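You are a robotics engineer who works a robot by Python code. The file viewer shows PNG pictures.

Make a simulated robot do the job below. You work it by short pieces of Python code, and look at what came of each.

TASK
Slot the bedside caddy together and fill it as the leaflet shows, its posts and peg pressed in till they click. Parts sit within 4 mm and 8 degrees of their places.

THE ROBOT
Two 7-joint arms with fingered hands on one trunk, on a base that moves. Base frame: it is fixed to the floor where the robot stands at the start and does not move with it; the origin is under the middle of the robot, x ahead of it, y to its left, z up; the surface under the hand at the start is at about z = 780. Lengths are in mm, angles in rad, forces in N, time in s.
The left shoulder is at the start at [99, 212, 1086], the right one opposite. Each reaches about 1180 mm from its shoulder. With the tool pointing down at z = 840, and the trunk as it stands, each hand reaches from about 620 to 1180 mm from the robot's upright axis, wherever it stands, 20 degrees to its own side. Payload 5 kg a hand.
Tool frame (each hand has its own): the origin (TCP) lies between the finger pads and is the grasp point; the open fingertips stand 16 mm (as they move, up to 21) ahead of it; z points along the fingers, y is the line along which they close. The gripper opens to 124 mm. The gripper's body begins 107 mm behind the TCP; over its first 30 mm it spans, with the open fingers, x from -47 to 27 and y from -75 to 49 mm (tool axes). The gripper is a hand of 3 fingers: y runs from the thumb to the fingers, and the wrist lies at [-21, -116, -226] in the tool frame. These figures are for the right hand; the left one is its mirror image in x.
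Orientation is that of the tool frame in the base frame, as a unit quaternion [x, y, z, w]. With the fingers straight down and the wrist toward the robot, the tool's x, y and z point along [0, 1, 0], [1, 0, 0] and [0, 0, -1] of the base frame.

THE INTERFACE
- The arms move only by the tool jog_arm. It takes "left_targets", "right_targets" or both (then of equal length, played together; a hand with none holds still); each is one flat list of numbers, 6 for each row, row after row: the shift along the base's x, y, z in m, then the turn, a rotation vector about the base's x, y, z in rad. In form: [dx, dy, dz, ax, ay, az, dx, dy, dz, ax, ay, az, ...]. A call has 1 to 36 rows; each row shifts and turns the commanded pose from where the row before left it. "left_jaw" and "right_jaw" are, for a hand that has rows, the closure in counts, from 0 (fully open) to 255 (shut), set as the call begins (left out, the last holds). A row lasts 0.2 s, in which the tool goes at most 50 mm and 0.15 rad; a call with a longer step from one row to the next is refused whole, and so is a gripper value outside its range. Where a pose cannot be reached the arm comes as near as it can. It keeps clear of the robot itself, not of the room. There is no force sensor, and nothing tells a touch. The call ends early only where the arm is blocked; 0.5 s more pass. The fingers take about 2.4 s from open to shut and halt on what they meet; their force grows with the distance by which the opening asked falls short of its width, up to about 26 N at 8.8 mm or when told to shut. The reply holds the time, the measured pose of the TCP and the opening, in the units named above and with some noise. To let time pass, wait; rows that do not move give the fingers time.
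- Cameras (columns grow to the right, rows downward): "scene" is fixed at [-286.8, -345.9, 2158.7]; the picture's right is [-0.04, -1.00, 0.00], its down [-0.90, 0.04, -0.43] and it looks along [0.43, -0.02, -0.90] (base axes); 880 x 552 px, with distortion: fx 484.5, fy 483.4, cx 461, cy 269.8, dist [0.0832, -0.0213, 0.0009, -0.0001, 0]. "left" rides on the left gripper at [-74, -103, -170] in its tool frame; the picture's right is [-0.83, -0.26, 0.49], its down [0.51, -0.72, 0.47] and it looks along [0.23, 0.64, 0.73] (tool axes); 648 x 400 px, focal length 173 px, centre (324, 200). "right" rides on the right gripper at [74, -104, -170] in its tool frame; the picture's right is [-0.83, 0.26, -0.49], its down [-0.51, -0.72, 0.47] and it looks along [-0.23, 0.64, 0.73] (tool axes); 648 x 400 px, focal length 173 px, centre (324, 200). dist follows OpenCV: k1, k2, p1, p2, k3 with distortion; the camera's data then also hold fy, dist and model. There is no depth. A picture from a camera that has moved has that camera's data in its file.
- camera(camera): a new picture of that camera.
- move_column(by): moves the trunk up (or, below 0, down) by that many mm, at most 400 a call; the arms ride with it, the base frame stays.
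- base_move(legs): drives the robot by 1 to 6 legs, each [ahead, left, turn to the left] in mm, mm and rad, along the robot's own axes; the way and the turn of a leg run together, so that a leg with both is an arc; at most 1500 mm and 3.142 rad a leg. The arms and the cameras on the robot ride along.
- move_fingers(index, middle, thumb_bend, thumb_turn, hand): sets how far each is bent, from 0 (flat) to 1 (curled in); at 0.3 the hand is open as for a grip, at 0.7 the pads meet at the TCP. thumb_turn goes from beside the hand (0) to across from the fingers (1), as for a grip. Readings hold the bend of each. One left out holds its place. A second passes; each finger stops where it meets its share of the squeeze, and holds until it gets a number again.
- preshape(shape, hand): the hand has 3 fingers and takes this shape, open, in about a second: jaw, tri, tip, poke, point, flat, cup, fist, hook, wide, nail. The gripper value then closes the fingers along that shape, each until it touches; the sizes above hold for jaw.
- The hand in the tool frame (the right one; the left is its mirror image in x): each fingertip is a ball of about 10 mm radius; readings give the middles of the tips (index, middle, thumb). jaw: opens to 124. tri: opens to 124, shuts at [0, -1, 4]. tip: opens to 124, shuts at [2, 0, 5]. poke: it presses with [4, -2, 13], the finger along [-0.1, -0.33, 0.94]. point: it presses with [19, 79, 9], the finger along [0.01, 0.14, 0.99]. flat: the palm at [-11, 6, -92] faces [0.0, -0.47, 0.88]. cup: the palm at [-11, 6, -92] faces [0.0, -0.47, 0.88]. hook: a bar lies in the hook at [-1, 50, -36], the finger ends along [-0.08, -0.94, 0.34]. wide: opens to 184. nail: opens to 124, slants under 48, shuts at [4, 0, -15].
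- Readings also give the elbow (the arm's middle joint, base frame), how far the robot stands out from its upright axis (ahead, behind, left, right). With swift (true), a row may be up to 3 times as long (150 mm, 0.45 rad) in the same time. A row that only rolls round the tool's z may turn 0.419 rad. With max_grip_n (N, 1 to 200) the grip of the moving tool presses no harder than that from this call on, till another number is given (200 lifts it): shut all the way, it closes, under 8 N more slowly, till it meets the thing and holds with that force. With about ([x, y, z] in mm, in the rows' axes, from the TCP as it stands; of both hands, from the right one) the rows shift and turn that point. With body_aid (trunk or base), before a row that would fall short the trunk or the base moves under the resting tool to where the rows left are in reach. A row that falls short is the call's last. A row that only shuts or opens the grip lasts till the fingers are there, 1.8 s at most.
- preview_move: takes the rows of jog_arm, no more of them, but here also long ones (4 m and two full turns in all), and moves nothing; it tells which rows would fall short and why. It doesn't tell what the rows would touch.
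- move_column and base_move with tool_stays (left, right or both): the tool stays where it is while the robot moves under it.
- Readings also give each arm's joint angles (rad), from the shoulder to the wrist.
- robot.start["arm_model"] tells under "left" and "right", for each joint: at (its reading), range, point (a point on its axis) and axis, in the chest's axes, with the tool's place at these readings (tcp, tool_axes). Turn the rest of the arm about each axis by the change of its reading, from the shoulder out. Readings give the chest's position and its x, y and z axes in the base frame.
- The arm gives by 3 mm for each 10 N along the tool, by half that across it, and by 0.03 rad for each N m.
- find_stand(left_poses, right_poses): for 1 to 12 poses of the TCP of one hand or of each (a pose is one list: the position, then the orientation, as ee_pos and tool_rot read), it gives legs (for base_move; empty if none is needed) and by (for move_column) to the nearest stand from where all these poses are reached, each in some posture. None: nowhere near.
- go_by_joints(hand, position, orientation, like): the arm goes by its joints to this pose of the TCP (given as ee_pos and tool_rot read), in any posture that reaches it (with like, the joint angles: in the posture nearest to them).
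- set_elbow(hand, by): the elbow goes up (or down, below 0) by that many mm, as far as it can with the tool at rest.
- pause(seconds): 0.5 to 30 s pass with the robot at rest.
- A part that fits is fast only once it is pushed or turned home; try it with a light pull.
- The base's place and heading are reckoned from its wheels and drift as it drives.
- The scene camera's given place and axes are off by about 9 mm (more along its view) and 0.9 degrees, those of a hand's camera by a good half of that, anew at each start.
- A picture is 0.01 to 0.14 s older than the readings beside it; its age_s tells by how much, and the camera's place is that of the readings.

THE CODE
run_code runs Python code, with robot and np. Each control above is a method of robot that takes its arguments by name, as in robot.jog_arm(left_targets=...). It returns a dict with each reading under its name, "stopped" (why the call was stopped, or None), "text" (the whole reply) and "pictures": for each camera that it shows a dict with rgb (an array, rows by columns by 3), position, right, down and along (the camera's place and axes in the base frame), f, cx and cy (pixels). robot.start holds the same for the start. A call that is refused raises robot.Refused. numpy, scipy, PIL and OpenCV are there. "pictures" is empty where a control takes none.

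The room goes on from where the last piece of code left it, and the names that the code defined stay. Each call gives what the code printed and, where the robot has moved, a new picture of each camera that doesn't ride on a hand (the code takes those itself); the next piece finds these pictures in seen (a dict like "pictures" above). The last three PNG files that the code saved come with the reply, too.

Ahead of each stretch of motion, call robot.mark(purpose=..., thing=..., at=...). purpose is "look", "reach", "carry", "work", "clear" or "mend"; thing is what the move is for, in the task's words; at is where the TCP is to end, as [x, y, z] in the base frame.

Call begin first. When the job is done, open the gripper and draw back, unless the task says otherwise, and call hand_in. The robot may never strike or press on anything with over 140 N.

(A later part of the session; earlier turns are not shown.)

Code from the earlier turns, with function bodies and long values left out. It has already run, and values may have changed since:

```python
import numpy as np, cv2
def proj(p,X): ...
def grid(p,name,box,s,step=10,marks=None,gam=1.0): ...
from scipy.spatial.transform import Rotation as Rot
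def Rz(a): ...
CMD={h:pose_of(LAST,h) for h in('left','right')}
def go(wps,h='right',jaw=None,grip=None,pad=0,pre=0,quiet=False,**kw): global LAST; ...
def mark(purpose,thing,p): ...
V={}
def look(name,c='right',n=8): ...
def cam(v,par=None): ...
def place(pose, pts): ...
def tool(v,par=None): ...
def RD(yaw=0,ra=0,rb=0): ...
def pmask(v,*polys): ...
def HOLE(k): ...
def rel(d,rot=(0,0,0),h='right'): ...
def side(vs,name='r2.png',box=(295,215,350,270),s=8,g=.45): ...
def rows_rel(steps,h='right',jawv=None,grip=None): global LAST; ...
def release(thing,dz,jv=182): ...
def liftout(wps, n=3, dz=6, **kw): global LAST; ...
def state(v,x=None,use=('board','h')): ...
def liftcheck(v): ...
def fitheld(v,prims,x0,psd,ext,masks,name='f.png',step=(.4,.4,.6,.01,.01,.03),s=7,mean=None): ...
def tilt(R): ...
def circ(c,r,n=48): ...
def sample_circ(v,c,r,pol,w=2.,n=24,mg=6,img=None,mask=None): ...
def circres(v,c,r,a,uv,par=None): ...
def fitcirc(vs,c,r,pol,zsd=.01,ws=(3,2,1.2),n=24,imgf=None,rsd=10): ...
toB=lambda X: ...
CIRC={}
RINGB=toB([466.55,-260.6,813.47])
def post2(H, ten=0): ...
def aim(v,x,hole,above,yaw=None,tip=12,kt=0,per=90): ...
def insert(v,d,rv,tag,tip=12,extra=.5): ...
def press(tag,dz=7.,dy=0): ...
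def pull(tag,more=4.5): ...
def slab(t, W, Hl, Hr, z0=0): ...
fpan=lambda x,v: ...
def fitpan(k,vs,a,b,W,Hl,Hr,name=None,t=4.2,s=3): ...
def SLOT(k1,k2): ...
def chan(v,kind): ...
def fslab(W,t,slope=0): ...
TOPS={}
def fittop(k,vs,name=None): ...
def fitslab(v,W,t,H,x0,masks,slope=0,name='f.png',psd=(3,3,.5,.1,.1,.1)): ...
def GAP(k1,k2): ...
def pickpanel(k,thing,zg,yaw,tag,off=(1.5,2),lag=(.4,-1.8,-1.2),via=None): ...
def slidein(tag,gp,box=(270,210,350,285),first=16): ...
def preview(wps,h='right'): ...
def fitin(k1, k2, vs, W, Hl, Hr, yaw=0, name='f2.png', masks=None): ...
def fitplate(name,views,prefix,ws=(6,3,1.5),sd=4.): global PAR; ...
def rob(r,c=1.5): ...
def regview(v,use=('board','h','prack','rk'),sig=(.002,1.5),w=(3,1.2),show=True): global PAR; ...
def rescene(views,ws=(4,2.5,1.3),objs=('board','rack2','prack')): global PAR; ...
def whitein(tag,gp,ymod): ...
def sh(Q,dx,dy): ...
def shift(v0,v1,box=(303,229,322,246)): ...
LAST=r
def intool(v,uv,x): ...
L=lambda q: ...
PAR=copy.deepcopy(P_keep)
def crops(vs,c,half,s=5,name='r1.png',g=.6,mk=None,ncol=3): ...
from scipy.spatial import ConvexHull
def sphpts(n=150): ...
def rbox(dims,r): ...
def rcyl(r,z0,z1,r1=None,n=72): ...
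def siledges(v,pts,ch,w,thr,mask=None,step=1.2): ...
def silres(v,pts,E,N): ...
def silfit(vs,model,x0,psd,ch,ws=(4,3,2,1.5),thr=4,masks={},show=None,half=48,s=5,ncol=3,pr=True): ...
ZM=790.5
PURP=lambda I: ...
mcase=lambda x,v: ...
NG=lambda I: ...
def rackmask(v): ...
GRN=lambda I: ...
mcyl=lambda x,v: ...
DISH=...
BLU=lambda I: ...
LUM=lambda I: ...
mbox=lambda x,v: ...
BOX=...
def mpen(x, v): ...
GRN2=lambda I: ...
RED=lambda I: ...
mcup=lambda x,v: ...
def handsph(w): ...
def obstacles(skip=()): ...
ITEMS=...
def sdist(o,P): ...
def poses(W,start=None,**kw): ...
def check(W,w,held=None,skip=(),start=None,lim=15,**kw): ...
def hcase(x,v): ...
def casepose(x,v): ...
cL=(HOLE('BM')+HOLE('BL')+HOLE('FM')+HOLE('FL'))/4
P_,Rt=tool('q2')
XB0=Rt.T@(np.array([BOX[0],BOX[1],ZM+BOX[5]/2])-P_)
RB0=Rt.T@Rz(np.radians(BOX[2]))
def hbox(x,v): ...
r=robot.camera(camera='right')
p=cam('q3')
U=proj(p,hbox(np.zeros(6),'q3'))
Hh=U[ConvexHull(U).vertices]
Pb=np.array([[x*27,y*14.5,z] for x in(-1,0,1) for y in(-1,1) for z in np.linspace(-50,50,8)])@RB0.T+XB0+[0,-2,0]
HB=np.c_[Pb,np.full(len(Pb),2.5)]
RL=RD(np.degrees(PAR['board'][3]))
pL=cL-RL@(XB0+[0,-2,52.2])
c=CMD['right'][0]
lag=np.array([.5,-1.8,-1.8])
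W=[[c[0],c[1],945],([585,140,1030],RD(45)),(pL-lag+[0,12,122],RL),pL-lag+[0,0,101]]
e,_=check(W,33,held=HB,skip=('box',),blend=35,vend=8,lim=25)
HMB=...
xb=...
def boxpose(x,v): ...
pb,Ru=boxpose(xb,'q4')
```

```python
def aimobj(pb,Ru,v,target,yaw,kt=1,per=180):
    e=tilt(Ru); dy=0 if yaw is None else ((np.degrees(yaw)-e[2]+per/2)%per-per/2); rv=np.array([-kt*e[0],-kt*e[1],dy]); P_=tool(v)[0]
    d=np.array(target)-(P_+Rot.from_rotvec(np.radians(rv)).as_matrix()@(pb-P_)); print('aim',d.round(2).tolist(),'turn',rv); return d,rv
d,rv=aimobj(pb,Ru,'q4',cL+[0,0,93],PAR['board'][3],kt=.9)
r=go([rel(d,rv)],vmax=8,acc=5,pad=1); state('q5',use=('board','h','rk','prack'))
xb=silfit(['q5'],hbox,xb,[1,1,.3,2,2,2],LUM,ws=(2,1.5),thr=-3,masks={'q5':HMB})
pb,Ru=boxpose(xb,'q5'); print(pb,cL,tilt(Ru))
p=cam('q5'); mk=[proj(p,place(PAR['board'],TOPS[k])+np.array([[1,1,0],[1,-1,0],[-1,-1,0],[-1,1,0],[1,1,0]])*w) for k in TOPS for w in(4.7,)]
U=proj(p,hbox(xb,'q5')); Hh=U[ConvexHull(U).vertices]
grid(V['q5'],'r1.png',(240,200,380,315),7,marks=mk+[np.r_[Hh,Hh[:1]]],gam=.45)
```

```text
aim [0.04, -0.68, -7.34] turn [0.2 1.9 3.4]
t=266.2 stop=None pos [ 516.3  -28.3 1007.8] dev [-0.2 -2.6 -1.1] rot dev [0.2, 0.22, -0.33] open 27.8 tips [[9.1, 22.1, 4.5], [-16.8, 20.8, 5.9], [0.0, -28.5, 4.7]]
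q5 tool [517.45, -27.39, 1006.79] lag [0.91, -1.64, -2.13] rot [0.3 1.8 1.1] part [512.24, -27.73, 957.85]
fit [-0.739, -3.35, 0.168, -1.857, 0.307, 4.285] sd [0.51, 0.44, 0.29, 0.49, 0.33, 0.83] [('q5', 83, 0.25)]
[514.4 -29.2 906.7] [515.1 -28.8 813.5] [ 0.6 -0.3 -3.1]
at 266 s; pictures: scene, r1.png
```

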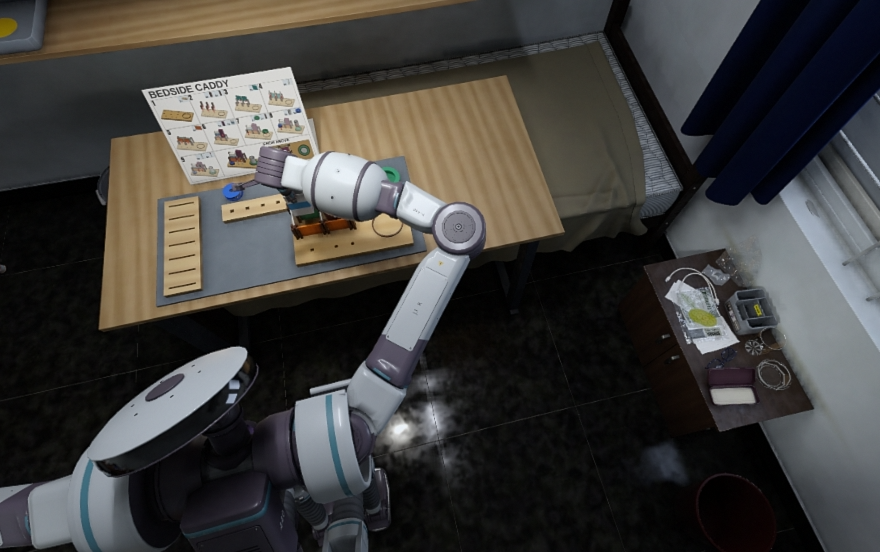

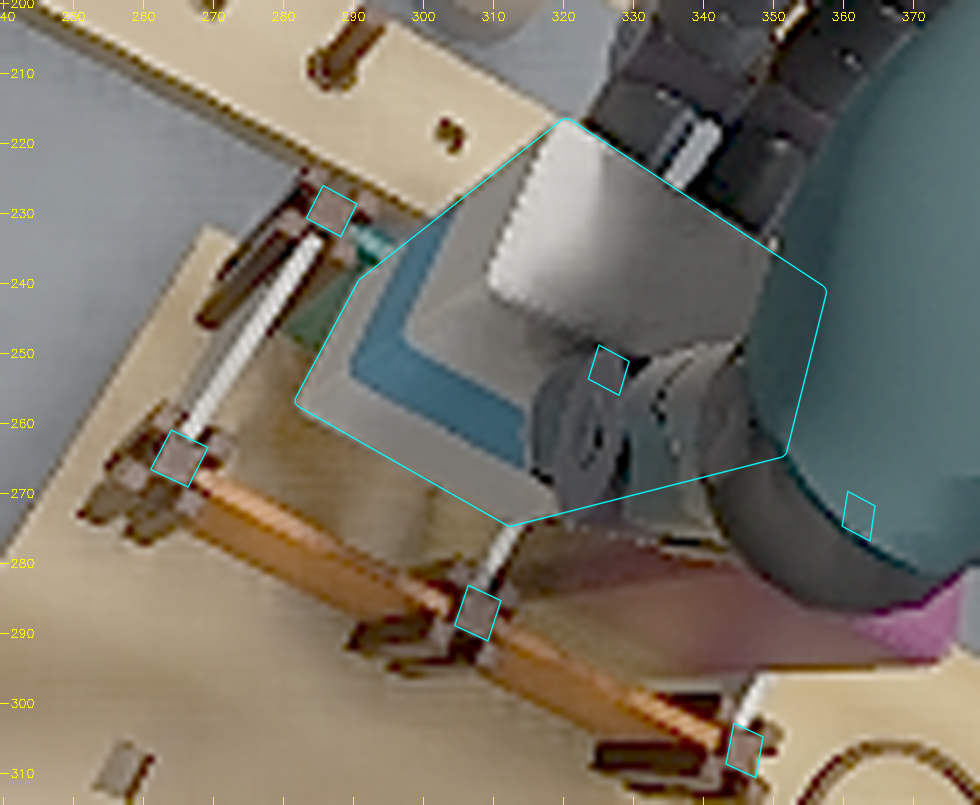

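```python
d,rv=aimobj(pb,Ru,'q5',cL+[0,0,.9],PAR['board'][3]-.005,kt=.5)
r=go([rel([d[0]*.6,d[1],-6],rv),rel([d[0]*.6,d[1],d[2]],rv)],vmax=18,acc=5,vend=4,pad=1,blend=3); state('q6',use=('board','h','rk','prack'))
pb,Ru=boxpose(xb,'q6'); print(pb,cL,tilt(Ru))
p=cam('q6'); mk=[proj(p,place(PAR['board'],TOPS[k])+np.array([[1,1,0],[1,-1,0],[-1,-1,0],[-1,1,0],[1,1,0]])*w) for k in TOPS for w in(4.7,)]
U=proj(p,hbox(xb,'q6')); Hh=U[ConvexHull(U).vertices]
grid(V['q6'],'r1.png',(240,180,380,315),7,marks=mk+[np.r_[Hh,Hh[:1]]],gam=.45)
```

```text
aim [0.88, 0.99, -92.37] turn [-0.3  0.1  0.9]
t=268.3 stop=None pos [517.3 -28.1 914.6] dev [ 0.2 -3.3 -2. ] rot dev [-0.04, 0.05, -0.29] open 28.7 tips [[9.1, 22.1, 4.5], [-16.8, 20.8, 5.9], [0.4, -27.8, 2.3]]
q6 tool [517.76, -26.07, 914.86] lag [0.69, -1.3, -1.69] rot [-0.3  2.   2. ] part [512.45, -26.96, 865.94]
[514.5 -28.9 814.8] [515.1 -28.8 813.5] [ 0.1 -0.1 -2.1]
at 268 s; pictures: scene, r1.png
```

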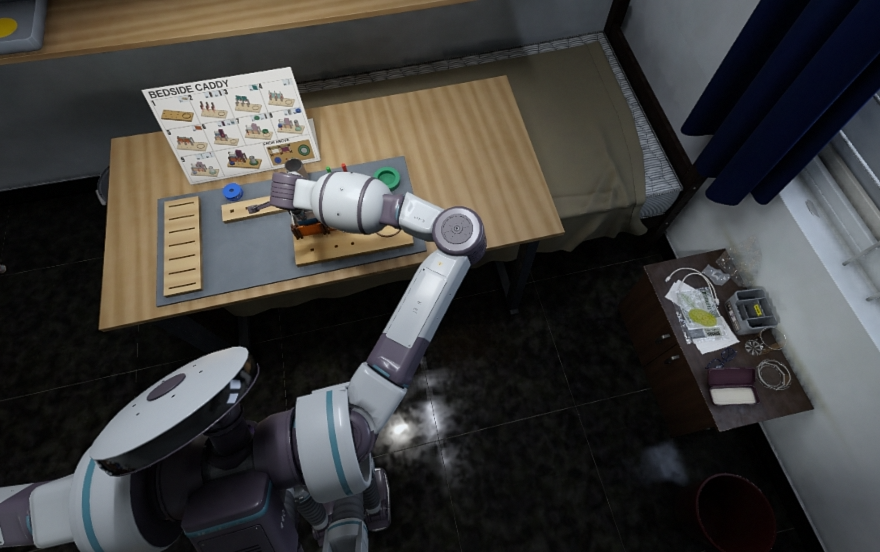

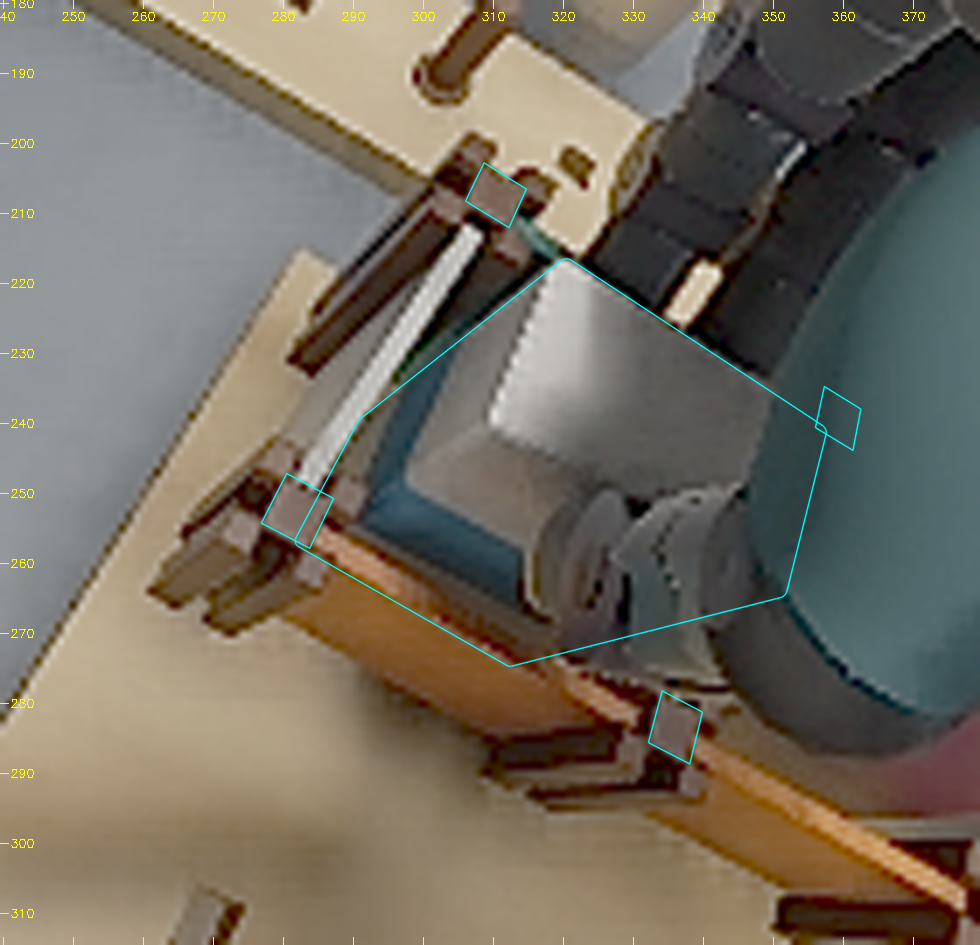

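```python
ITEMS['box']=('box',cL+[0,0,52.3],PAR['board'][3],np.array([16.6,29.3,52.3]))
mark('clear','white and blue box',CMD['right'][0]+[0,0,60]); rows_rel([[0,0,0],[0,0,0],[0,0,1.5]],jawv=160); look('q7'); regview('q7',use=('board','h','rk','prack'))
gD=np.array([DISH[0]+1,DISH[1]+3,812.]); c=CMD['right'][0]; lag=np.array([.5,-1,-1.8]); R0_=RD(0)
W=[c+[0,3,90],([560,-200,1005],R0_),[gD[0]-5,gD[1],935],gD-lag+[0,0,50],gD-lag+[0,0,16]]
e,_=check(W+[gD],108,blend=25,vend=8,lim=20)
side(['q6','q7'],box=(260,190,380,310),s=5)
```

```text
t=270.2 stop=None pos [517.4 -27.5 917.6] dev [ 0.3 -2.7 -0.5] rot dev [0.03, -0.04, -0.29] open 45.9 tips [[9.4, 33.0, 5.6], [-15.7, 32.8, 5.2], [0.1, -34.3, 4.0]]
q7 view corr [-0.05, -0.13, 0.01] [0.53, 1.96, 0.16] n 299 res 0.08
17 rows {('hand', 'dish'): (9.1, 16.8, 12), ('hand', 'board'): (14.6, 16.8, 13), ('hand', 'mat'): (6.0, 16.8, 0), ('hand', 'table'): (14.5, 16.8, 0)}
at 270 s; pictures: scene, r2.png
```

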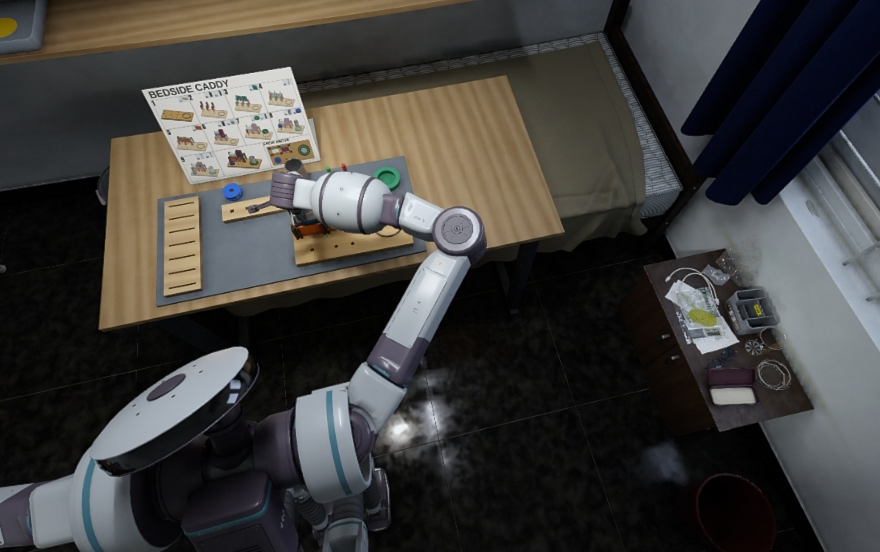

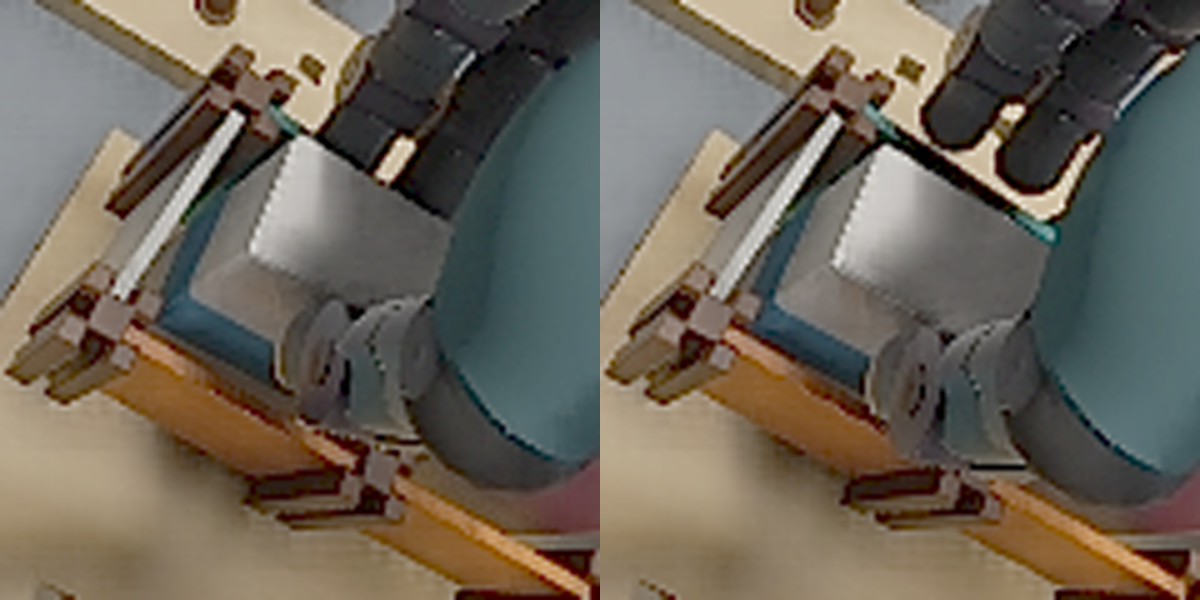

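```python
mark('reach','green dish',gD)
r=go(W,jaw=33,grip=10,blend=25,vend=8,pad=1); state('r1',use=('board','h','rk','prack')); print(gD-tool('r1')[0])
HMO=pmask('r1',[[300,280],[335,262],[345,235],[345,205],[322,200],[335,150],[440,130],[460,340],[300,340]])
D2=silfit(['r1'],mcyl,DISH,[5,5,.05,.05],GRN,ws=(3,2,1.5),thr=3,masks={'r1':HMO},show='r1.png',half=90,s=5)
print(RINGB,place(PAR['board'],RINGB))
```

```text
t=273.8 stop=None pos [ 643.1 -287.7  828.8] dev [-0.2 -3.9 -1. ] rot dev [-0.06, 0.25, 0.11] open 109.0 tips [[9.2, 63.7, 5.5], [-15.9, 64.8, 4.9], [0.2, -64.7, 3.7]]
r1 tool [641.9, -285.12, 827.89] lag [-1.31, -1.33, -1.91] rot [0.  0.1 0.1] part [638.15, -285.58, 778.82]
[  1.8   0.3 -15.9]
fit [642.559, -286.45, 42.705, 813.861] sd [0.07, 0.1, 0.05, 0.05] [('r1', 83, 0.22)]
[ -38.8 -189.7    0. ] [ 468.3 -257.9  813.5]
at 274 s; pictures: scene, r1.png
```

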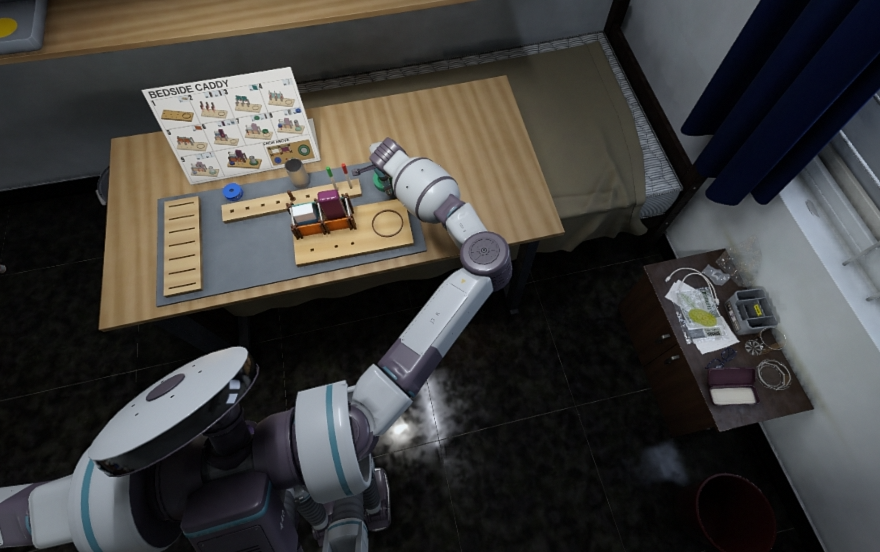

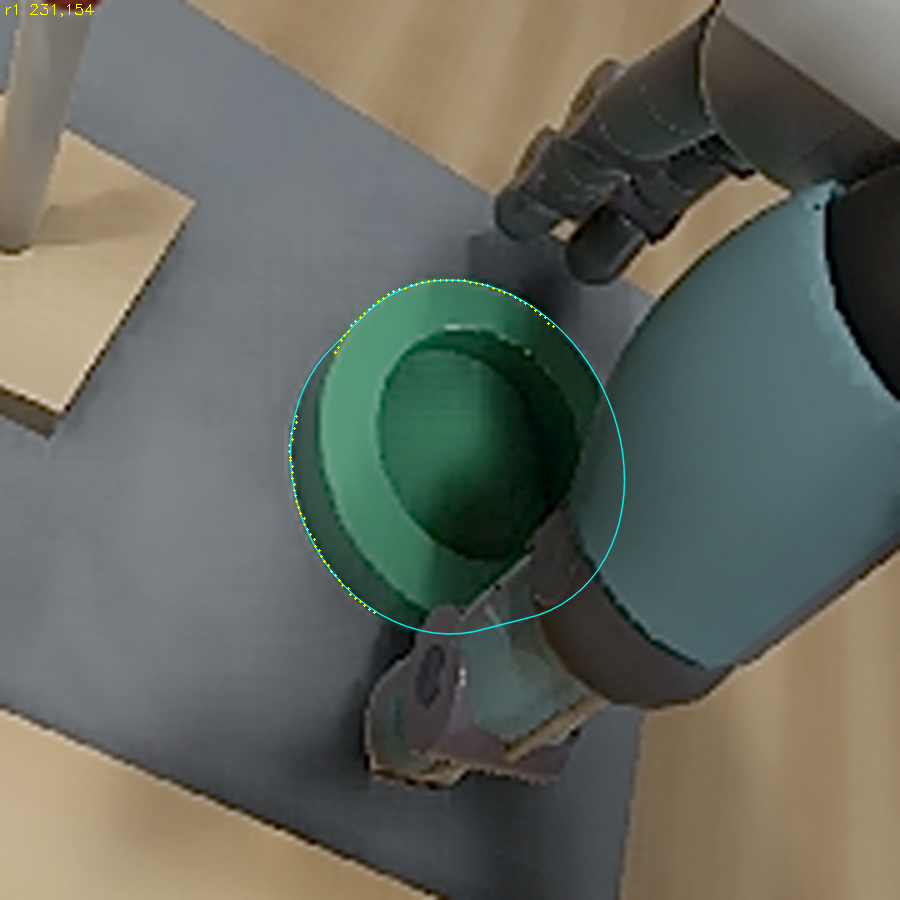

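```python
gD=np.array([D2[0]+.8,D2[1]+2.5,812.]); e=gD-tool('r1')[0]
r=go([rel([e[0]*.7,e[1]*.7,e[2]])],vmax=9,acc=5); 
rows_rel([[0,0,0]]*5,jawv=255,grip=10); state('r2',use=('board','h','rk','prack')); print(gD-tool('r2')[0])
HMO=pmask('r2',[[305,280],[315,268],[335,262],[345,235],[345,218],[320,208],[335,150],[440,130],[460,340],[300,340]])
D3=silfit(['r2'],mcyl,D2,[5,5,.05,.05],GRN,ws=(3,2,1.5),thr=3,masks={'r2':HMO},show='r1.png',half=70,s=6)
RINGW=place(PAR['board'],RINGB); crops(['r2','o6','q4'],RINGW,60,s=4,name='r2.png',mk=[RINGW+rcyl(45.5,4,4)[:72],RINGW+rcyl(49.5,4,4)[:72]])
```

```text
t=275.1 stop=None pos [ 643.7 -285.9  812.2] dev [-0.5 -2.9 -1.7] rot dev [-0.06, 0.25, 0.11] open 109.0 tips [[9.2, 63.7, 5.5], [-15.9, 64.8, 4.9], [0.2, -64.7, 3.7]]
t=277.2 stop=None pos [ 643.8 -285.9  811.8] dev [-0.4 -2.9 -2.1] rot dev [-0.06, 0.25, 0.11] open 80.7 tips [[9.5, 49.3, 4.6], [-16.0, 50.4, 5.4], [-0.3, -52.4, 3.9]]
r2 tool [644.06, -283.61, 810.55] lag [-0.17, -0.64, -3.35] rot [0.  0.2 0.1] part [640.27, -284.09, 761.48]
[-0.7 -0.3  1.4]
fit [642.755, -286.53, 42.729, 813.864] sd [0.09, 0.09, 0.05, 0.05] [('r2', 57, 0.22)]
at 277 s; pictures: scene, r1.png, r2.png
```

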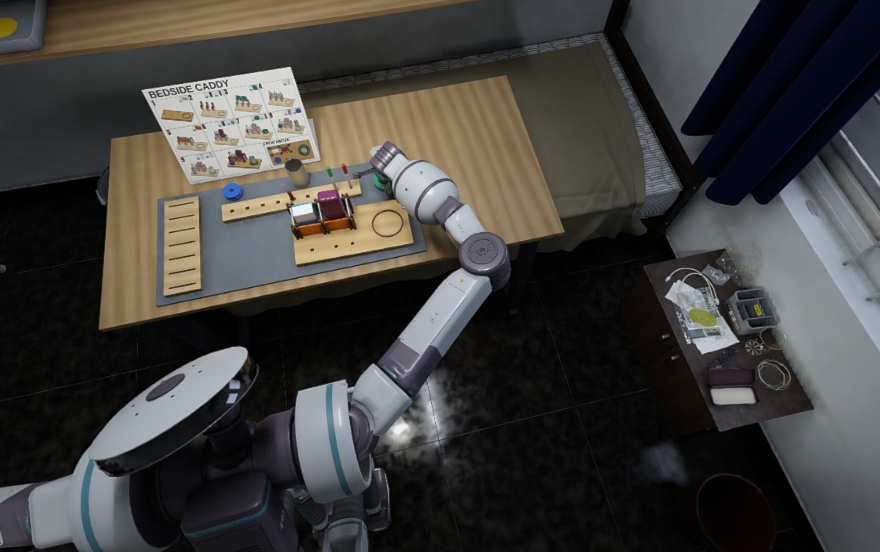

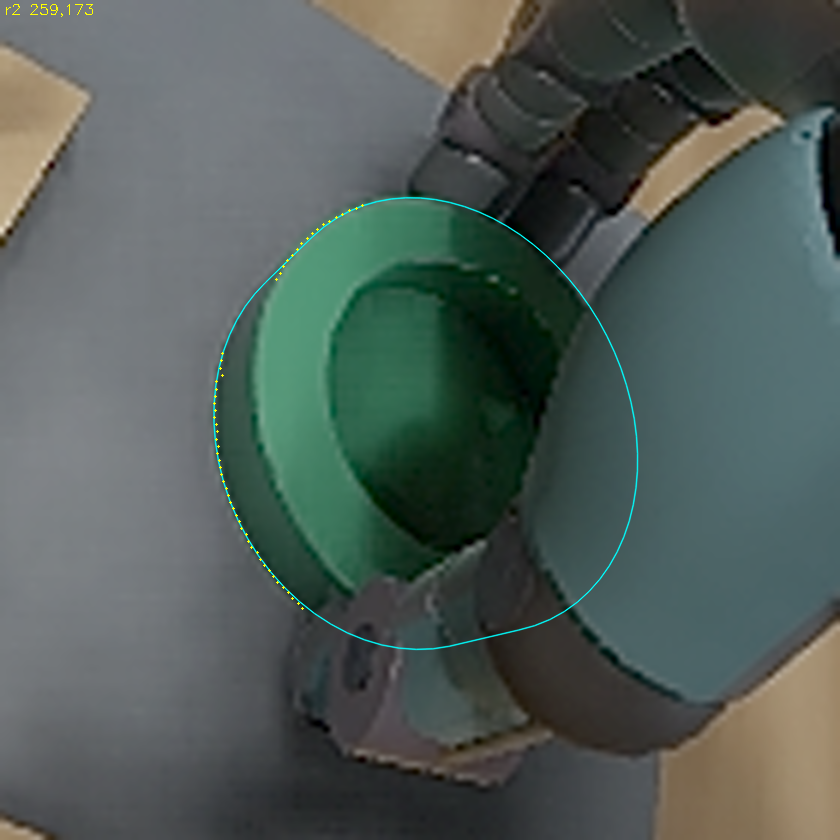

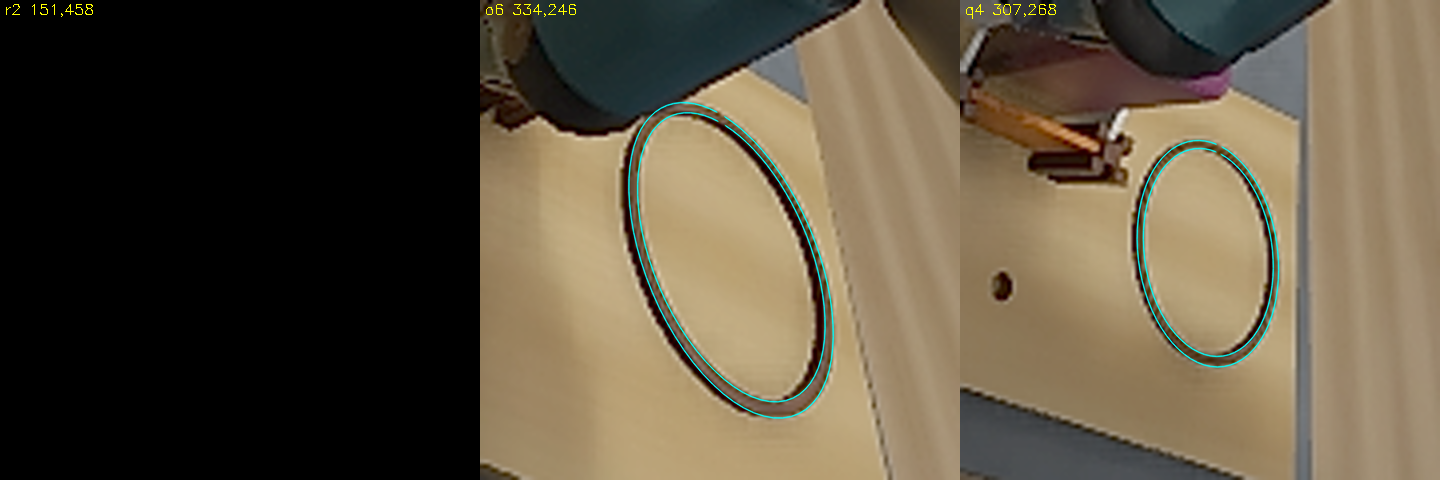

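```python
P_,Rt=tool('r2'); XD0=Rt.T@(np.array([D3[0],D3[1],ZM])-P_); RD0=Rt.T; c=CMD['right'][0]; lag=np.array([0,-1,-2.2])
pD=RINGW-R0_@XD0; print(XD0,pD)
mark('carry','green dish',pD)
liftout([[c[0]-2,c[1],868],[pD[0]+15,pD[1]-1,872],pD-lag+[0,0,12]],blend=25,vend=8); state('r3',use=('board','h','rk','prack'))
def hdish(x,v):
    P_,Rt=tool(v); Q=Rot.from_rotvec(np.radians([x[3],x[4],0])).as_matrix()
    return ((rcyl(42.7,0,23.4)@RD0.T+XD0)@Q.T+x[:3])@Rt.T+P_
def dishpose(x,v):
    P_,Rt=tool(v); Q=Rot.from_rotvec(np.radians([x[3],x[4],0])).as_matrix(); return P_+Rt@(Q@XD0+x[:3]),Rt@Q@RD0
xd=silfit(['r3'],hdish,np.zeros(5),[1.5,1.5,.5,2,2],GRN,ws=(3,2,1.5),thr=3,masks={'r3':HMO})
pb,Ru=dishpose(xd,'r3'); print(pb,RINGW,tilt(Ru))
p=cam('r3'); U=proj(p,hdish(xd,'r3')); Hh=U[ConvexHull(U).vertices]
grid(V['r3'],'r1.png',(265,185,385,305),8,marks=[np.r_[Hh,Hh[:1]],proj(p,RINGW+rcyl(49.5,0,0)[:72]),proj(p,RINGW+rcyl(45.5,4,4)[:72])],gam=.55)
```

```text
[-2.9 -1.3 20.1] [ 469.6 -254.9  833.5]
t=280.0 stop=None pos [ 469.8 -257.2  846. ] dev [ 0.3 -3.3 -1.7] rot dev [-0.06, 0.25, 0.11] open 80.7 tips [[9.5, 49.3, 4.6], [-16.2, 49.6, 5.2], [-0.3, -52.4, 3.9]]
r3 tool [469.9, -253.71, 846.17] lag [0.31, 0.23, -1.56] rot [-0.1  0.3  0.1] part [466.01, -254.25, 797.11]
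fit [0.264, -0.412, -0.267, 0.273, -1.246] sd [0.13, 0.22, 0.46, 1.43, 0.75] [('r3', 56, 0.2)]
[ 468.  -256.8  826.5] [ 468.3 -257.9  813.5] [-1.3  0.4 -0. ]
at 280 s; pictures: scene, r1.png
```

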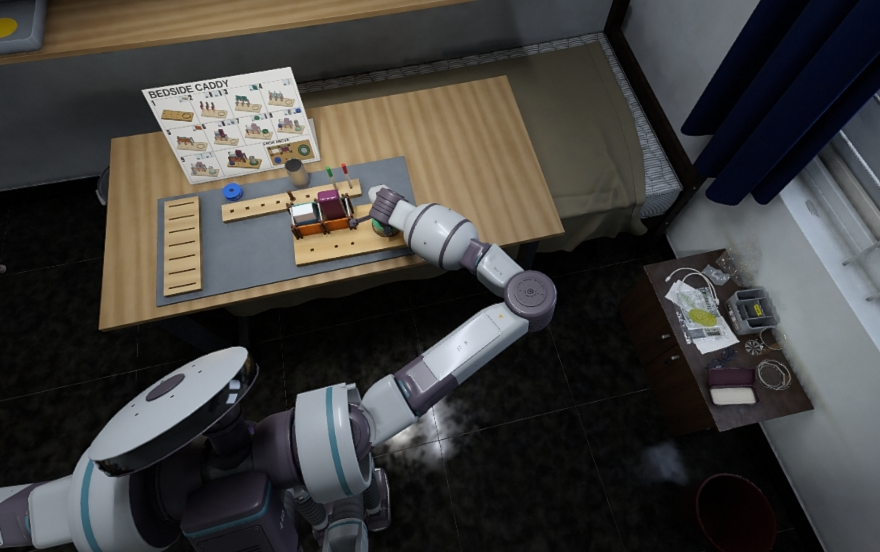

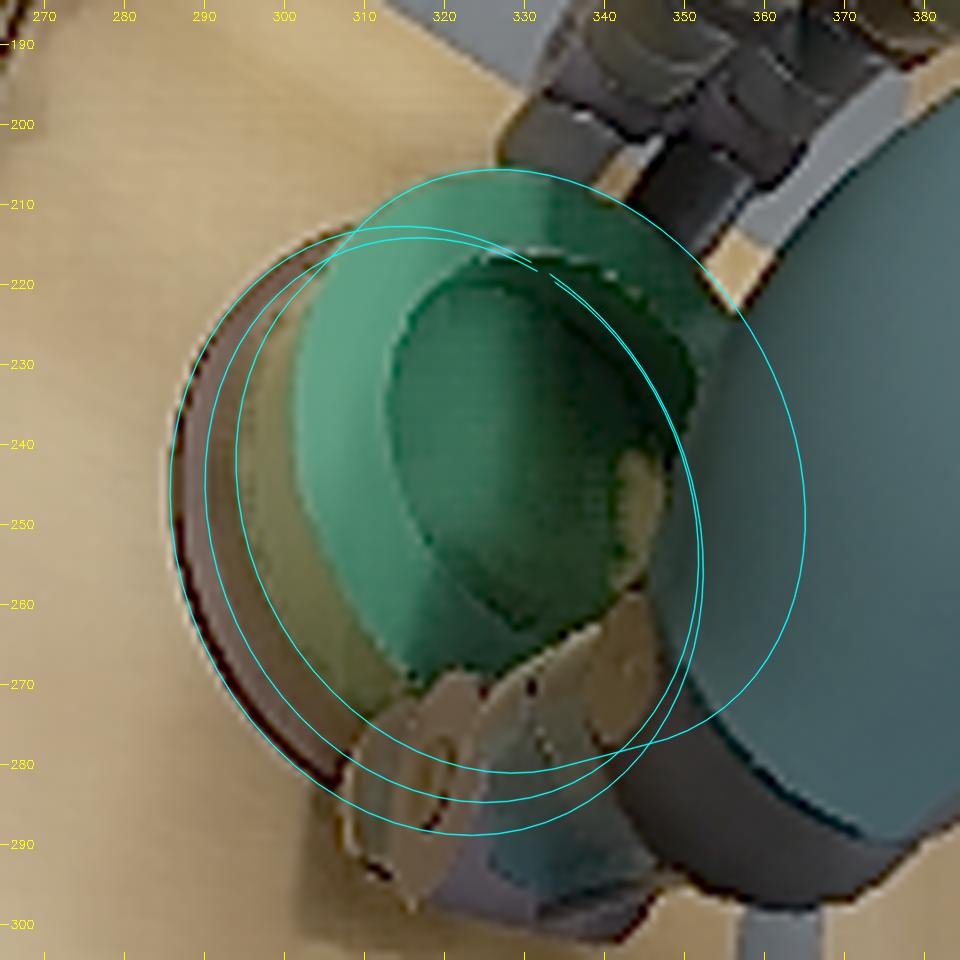

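```python
d=RINGW-pb
rows_rel([[d[0],d[1]+.2,-3],[0,0,-4.5],[0,0,-3.5],[0,0,d[2]+11],[0,0,0]]); state('r4',use=('board','h','rk','prack'))
xd2=silfit(['r4'],hdish,xd,[1.5,1.5,.5,2,2],GRN,ws=(3,2,1.5),thr=3,masks={'r4':HMO})
pb,Ru=dishpose(xd2,'r4'); print(pb,RINGW,tilt(Ru))
p=cam('r4'); U=proj(p,hdish(xd2,'r4')); Hh=U[ConvexHull(U).vertices]
side(['r3','r4'],box=(275,190,375,305),s=6)
```

```text
t=281.1 stop=None pos [ 469.6 -257.5  832.7] dev [-0.3 -2.7 -2. ] rot dev [-0.06, 0.25, 0.11] open 80.7 tips [[8.4, 48.0, 4.3], [-15.4, 50.1, 4.5], [-0.3, -52.4, 3.9]]
r4 tool [470.63, -254.77, 833.44] lag [0.75, 0.01, -1.28] rot [-0.1  0.3  0.1] part [466.69, -255.32, 784.39]
fit [0.563, -0.416, -0.424, -0.071, -2.232] sd [0.11, 0.23, 0.46, 1.61, 0.8] [('r4', 59, 0.17)]
[ 468.9 -257.9  814. ] [ 468.3 -257.9  813.5] [-2.3  0.1  0. ]
at 281 s; pictures: scene, r2.png
```

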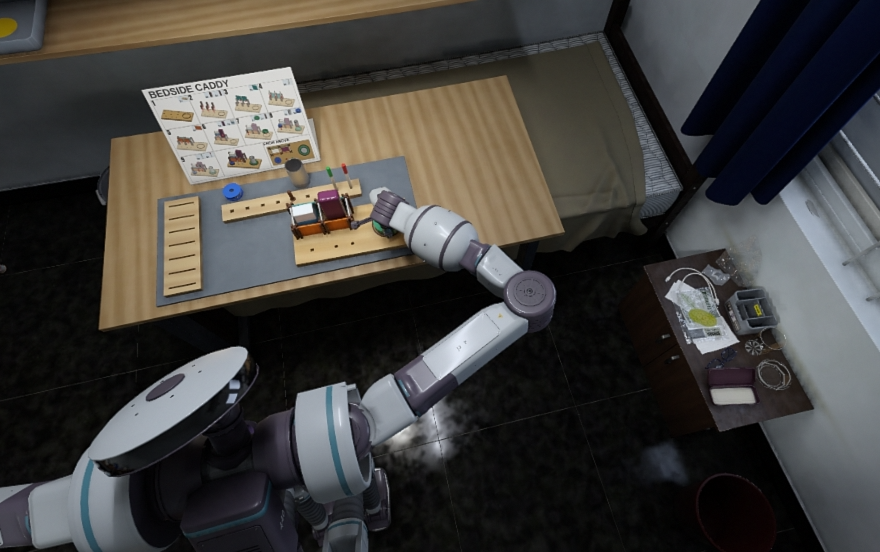

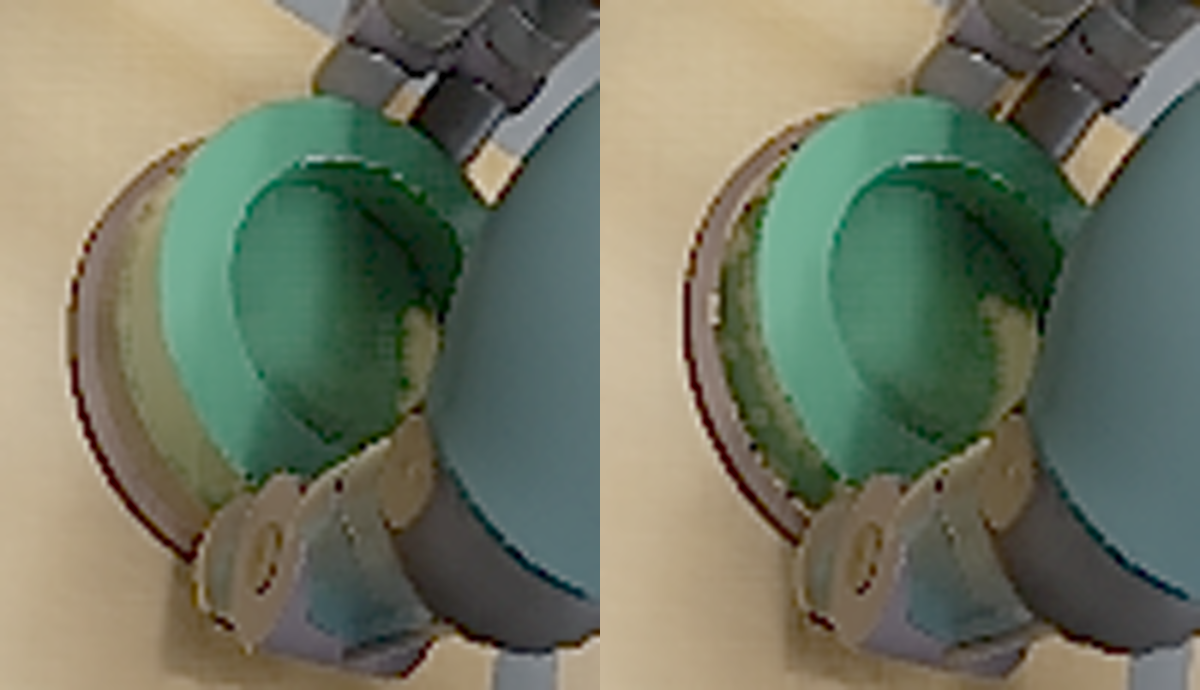

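```python
release('green dish',0,52); state('r5',use=('board','h','rk','prack'))
ITEMS['dish']=('cyl',RINGW[:2],43,813,837)
crops(['m3','m5','n0','h1','g1','q4','q6','n5','i1'],[633,19.7,825],22,s=8,name='r1.png',g=.5)
crops(['n5','n4b','q6','p5','p6','o5'],HOLE('peg'),10,s=16,name='r2.png',g=.6)
side(['r4','r5'],name='r3.png',box=(275,190,375,305),s=5)
print(HOLE('peg'),HOLE('red'),HOLE('green'),PAR['hs'],CIRC)
```

```text
t=282.9 stop=None pos [ 470.5 -256.4  831.8] dev [ 0.7 -1.6 -2.9] rot dev [-0.06, 0.25, 0.11] open 99.1 tips [[8.2, 59.4, 4.6], [-15.1, 59.2, 5.6], [-0.1, -60.9, 3.6]]
r5 tool [470.4, -254.68, 832.46] lag [0.52, 0.1, -2.26] rot [-0.1  0.3  0.1] part [466.48, -255.25, 783.4]
[431.7 -17.  813.5] [426.3 -89.8 813.5] [ 424.4 -139.6  813.5] [9.] {'red': (array([-86.8, -22.9,   0. ]), np.float64(5.400747723188842), -1), 'green': (array([-86.7, -72.7,   0. ]), np.float64(5.423727293408563), -1)}
at 283 s; pictures: scene, r1.png, r2.png, r3.png
```

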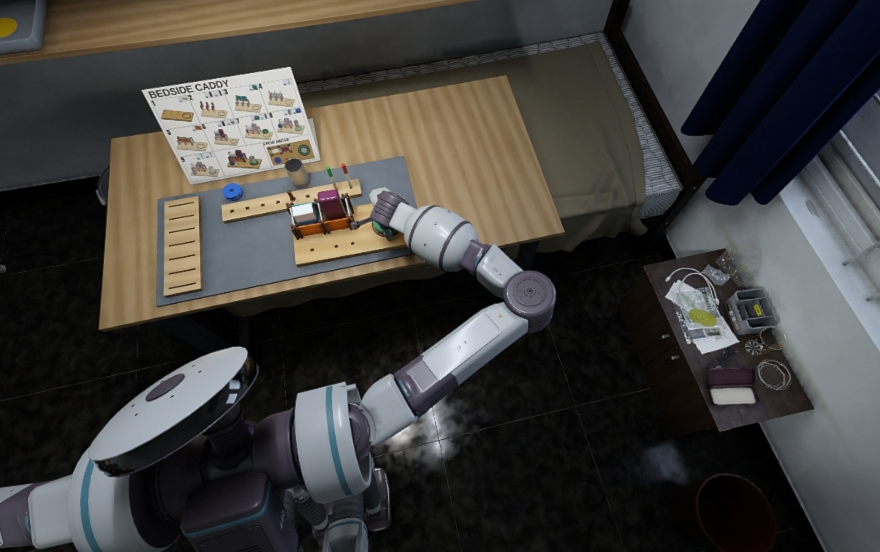

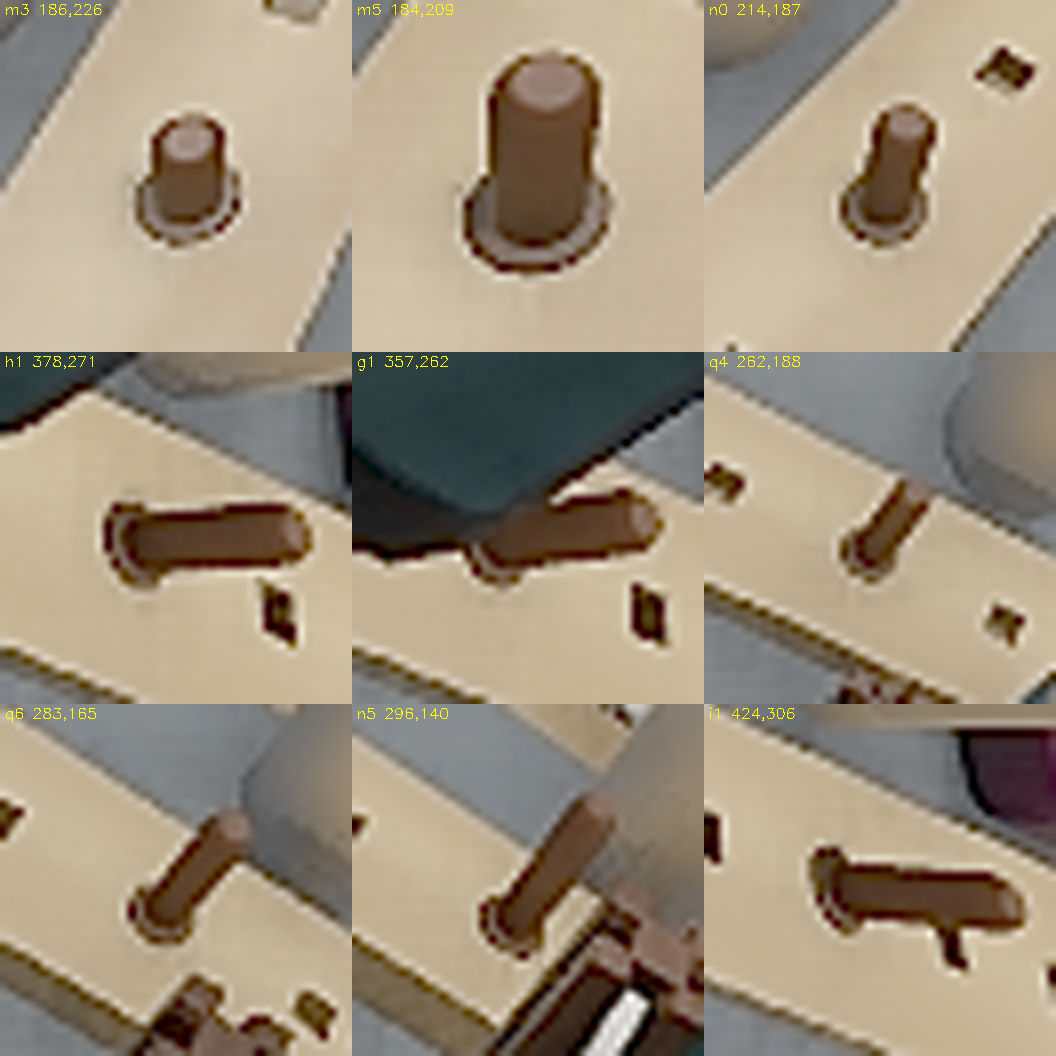

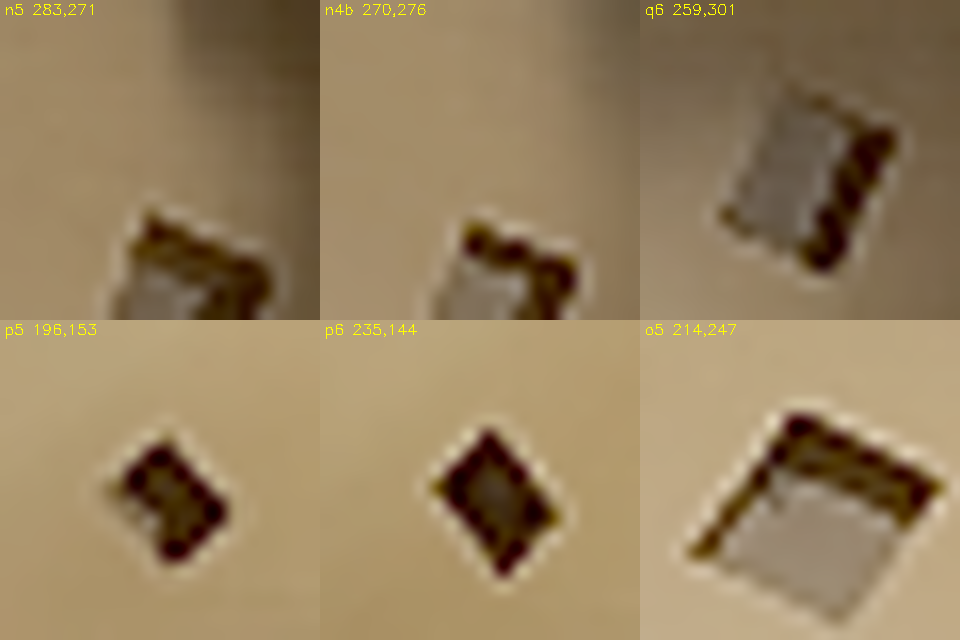

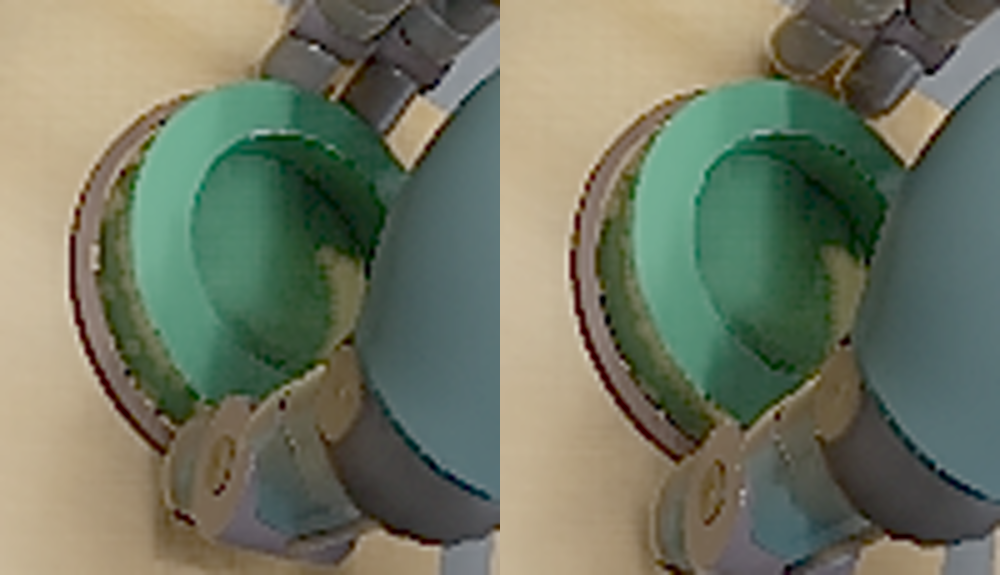

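```python
def discmask(v,c,r,z0,z1):
    U=proj(cam(v),rcyl(r,z0,z1)+[c[0],c[1],0]); m=np.zeros((400,648),np.uint8); cv2.fillConvexPoly(m,np.round(U[ConvexHull(U).vertices]).astype(np.int32),1); return m
vs=['m3','m5','n0','h1','m4','q4','q6','n5','i1']
NL=lambda I:-I[...,1]
mshaft=lambda x,v:np.r_[rcyl(x[5],-44,-2,n=24),rcyl(x[5]-1.2,-1,0,n=24)]@Rot.from_rotvec(np.radians([-x[4],x[3],0])).as_matrix().T+x[:3]
PEG=silfit(vs,mshaft,[633,19.7,853,0,0,5.7],[3,3,3,2,2,2],NL,ws=(3,2,1.5,1.2),thr=8,masks={v:discmask(v,(633,19.7),11,808,813) for v in vs},show='r1.png',half=20,s=8)
mcol=lambda x,v:rcyl(x[2],808.9,x[3])+[x[0],x[1],0]
COL=silfit(vs,mcol,[633,19.7,9,811],[3,3,3,2],NL,ws=(2,1.5,1.2),thr=8,masks={v:discmask(v,PEG,6.5,816,853) for v in vs})
```

```text
fit [632.888, 18.614, 852.686, 0.608, -1.908, 5.762] sd [0.07, 0.12, 0.19, 0.16, 0.29, 0.05] [('m3', 14, 0.24), ('m5', 29, 0.21), ('n0', 18, 0.19), ('h1', 33, 0.28), ('m4', 21, 0.2), ('q4', 11, 0.65), ('q6', 16, 0.46), ('n5', 26, 0.24), ('i1', 34, 0.28)]
fit [633.085, 18.282, 8.778, 812.243] sd [0.06, 0.1, 0.06, 0.6] [('m3', 23, 0.25), ('m5', 31, 0.12), ('n0', 20, 0.17), ('h1', 17, 0.15), ('m4', 25, 0.15), ('q4', 11, 0.59), ('q6', 14, 0.64), ('n5', 15, 0.39), ('i1', 16, 0.31)]
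at 283 s; pictures: r1.png
```

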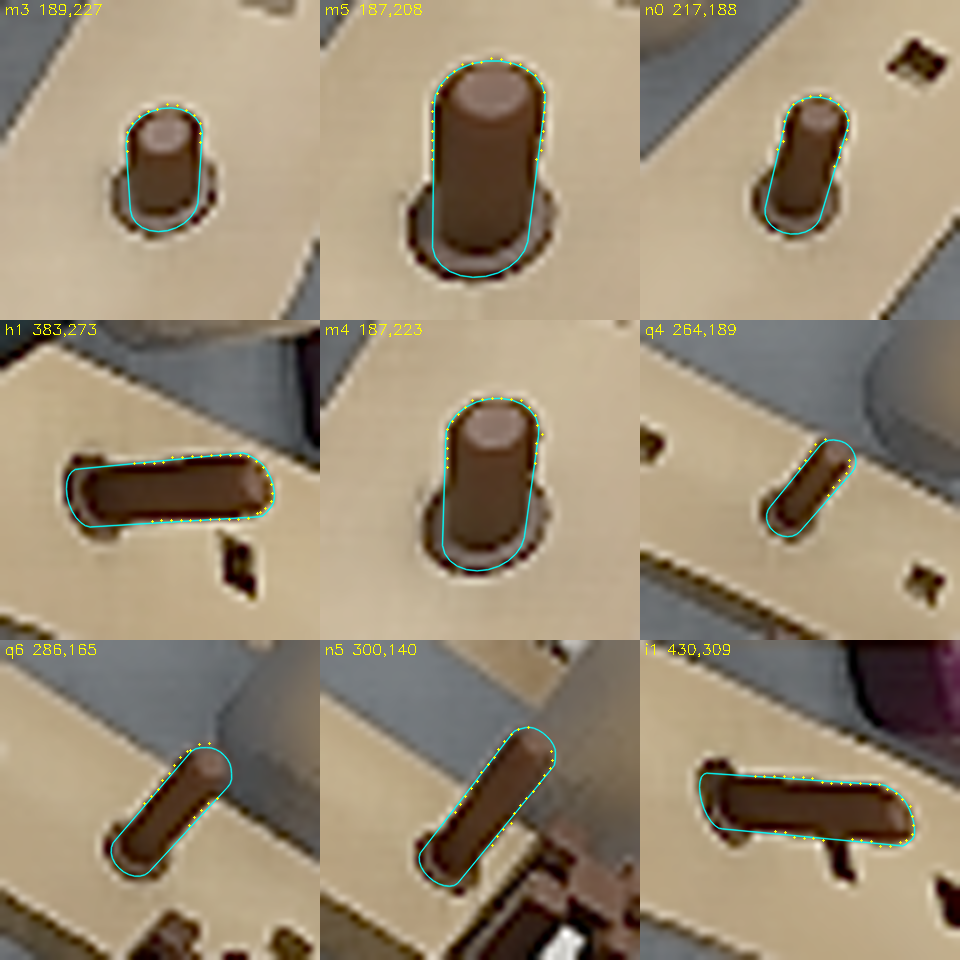

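```python
R90=RD(90); gP=np.array([633.0-3.7,18.7-1.6,847.5]); lag=np.array([1.3,.5,-2]); c=CMD['right'][0]
W1=[c+[0,0,30],(c+[6,0,62],RD(8))]
W2=[([520,-215,1010],RD(45)),([615,0,1005],R90),[gP[0]-lag[0],gP[1]-lag[1],930],gP-lag+[0,0,24]]
e,_=check(W1,99,skip=()); e,_=check(W2,60,start=e,blend=35,vend=8,lim=22); check([gP],30,start=e)
preview([W1[1],W2[0],W2[1],(gP,R90),([560,40,990],R90),(HOLE('peg')+[0,0,40],RD(88))])
```

```text
4 rows {('hand', 'board'): (8.5, 0.0, 0), ('hand', 'dish'): (4.0, 0.0, 12)}
18 rows {}
3 rows {('hand', 'peg'): (8.7, 1.5, 6)}
every row is in reach
right fingertips at the last pose, as now bent (base frame): [[409.0, 123.0, 847.0], [432.0, 127.0, 847.0], [437.0, 6.0, 848.0]]
at 283 s; pictures: scene
```

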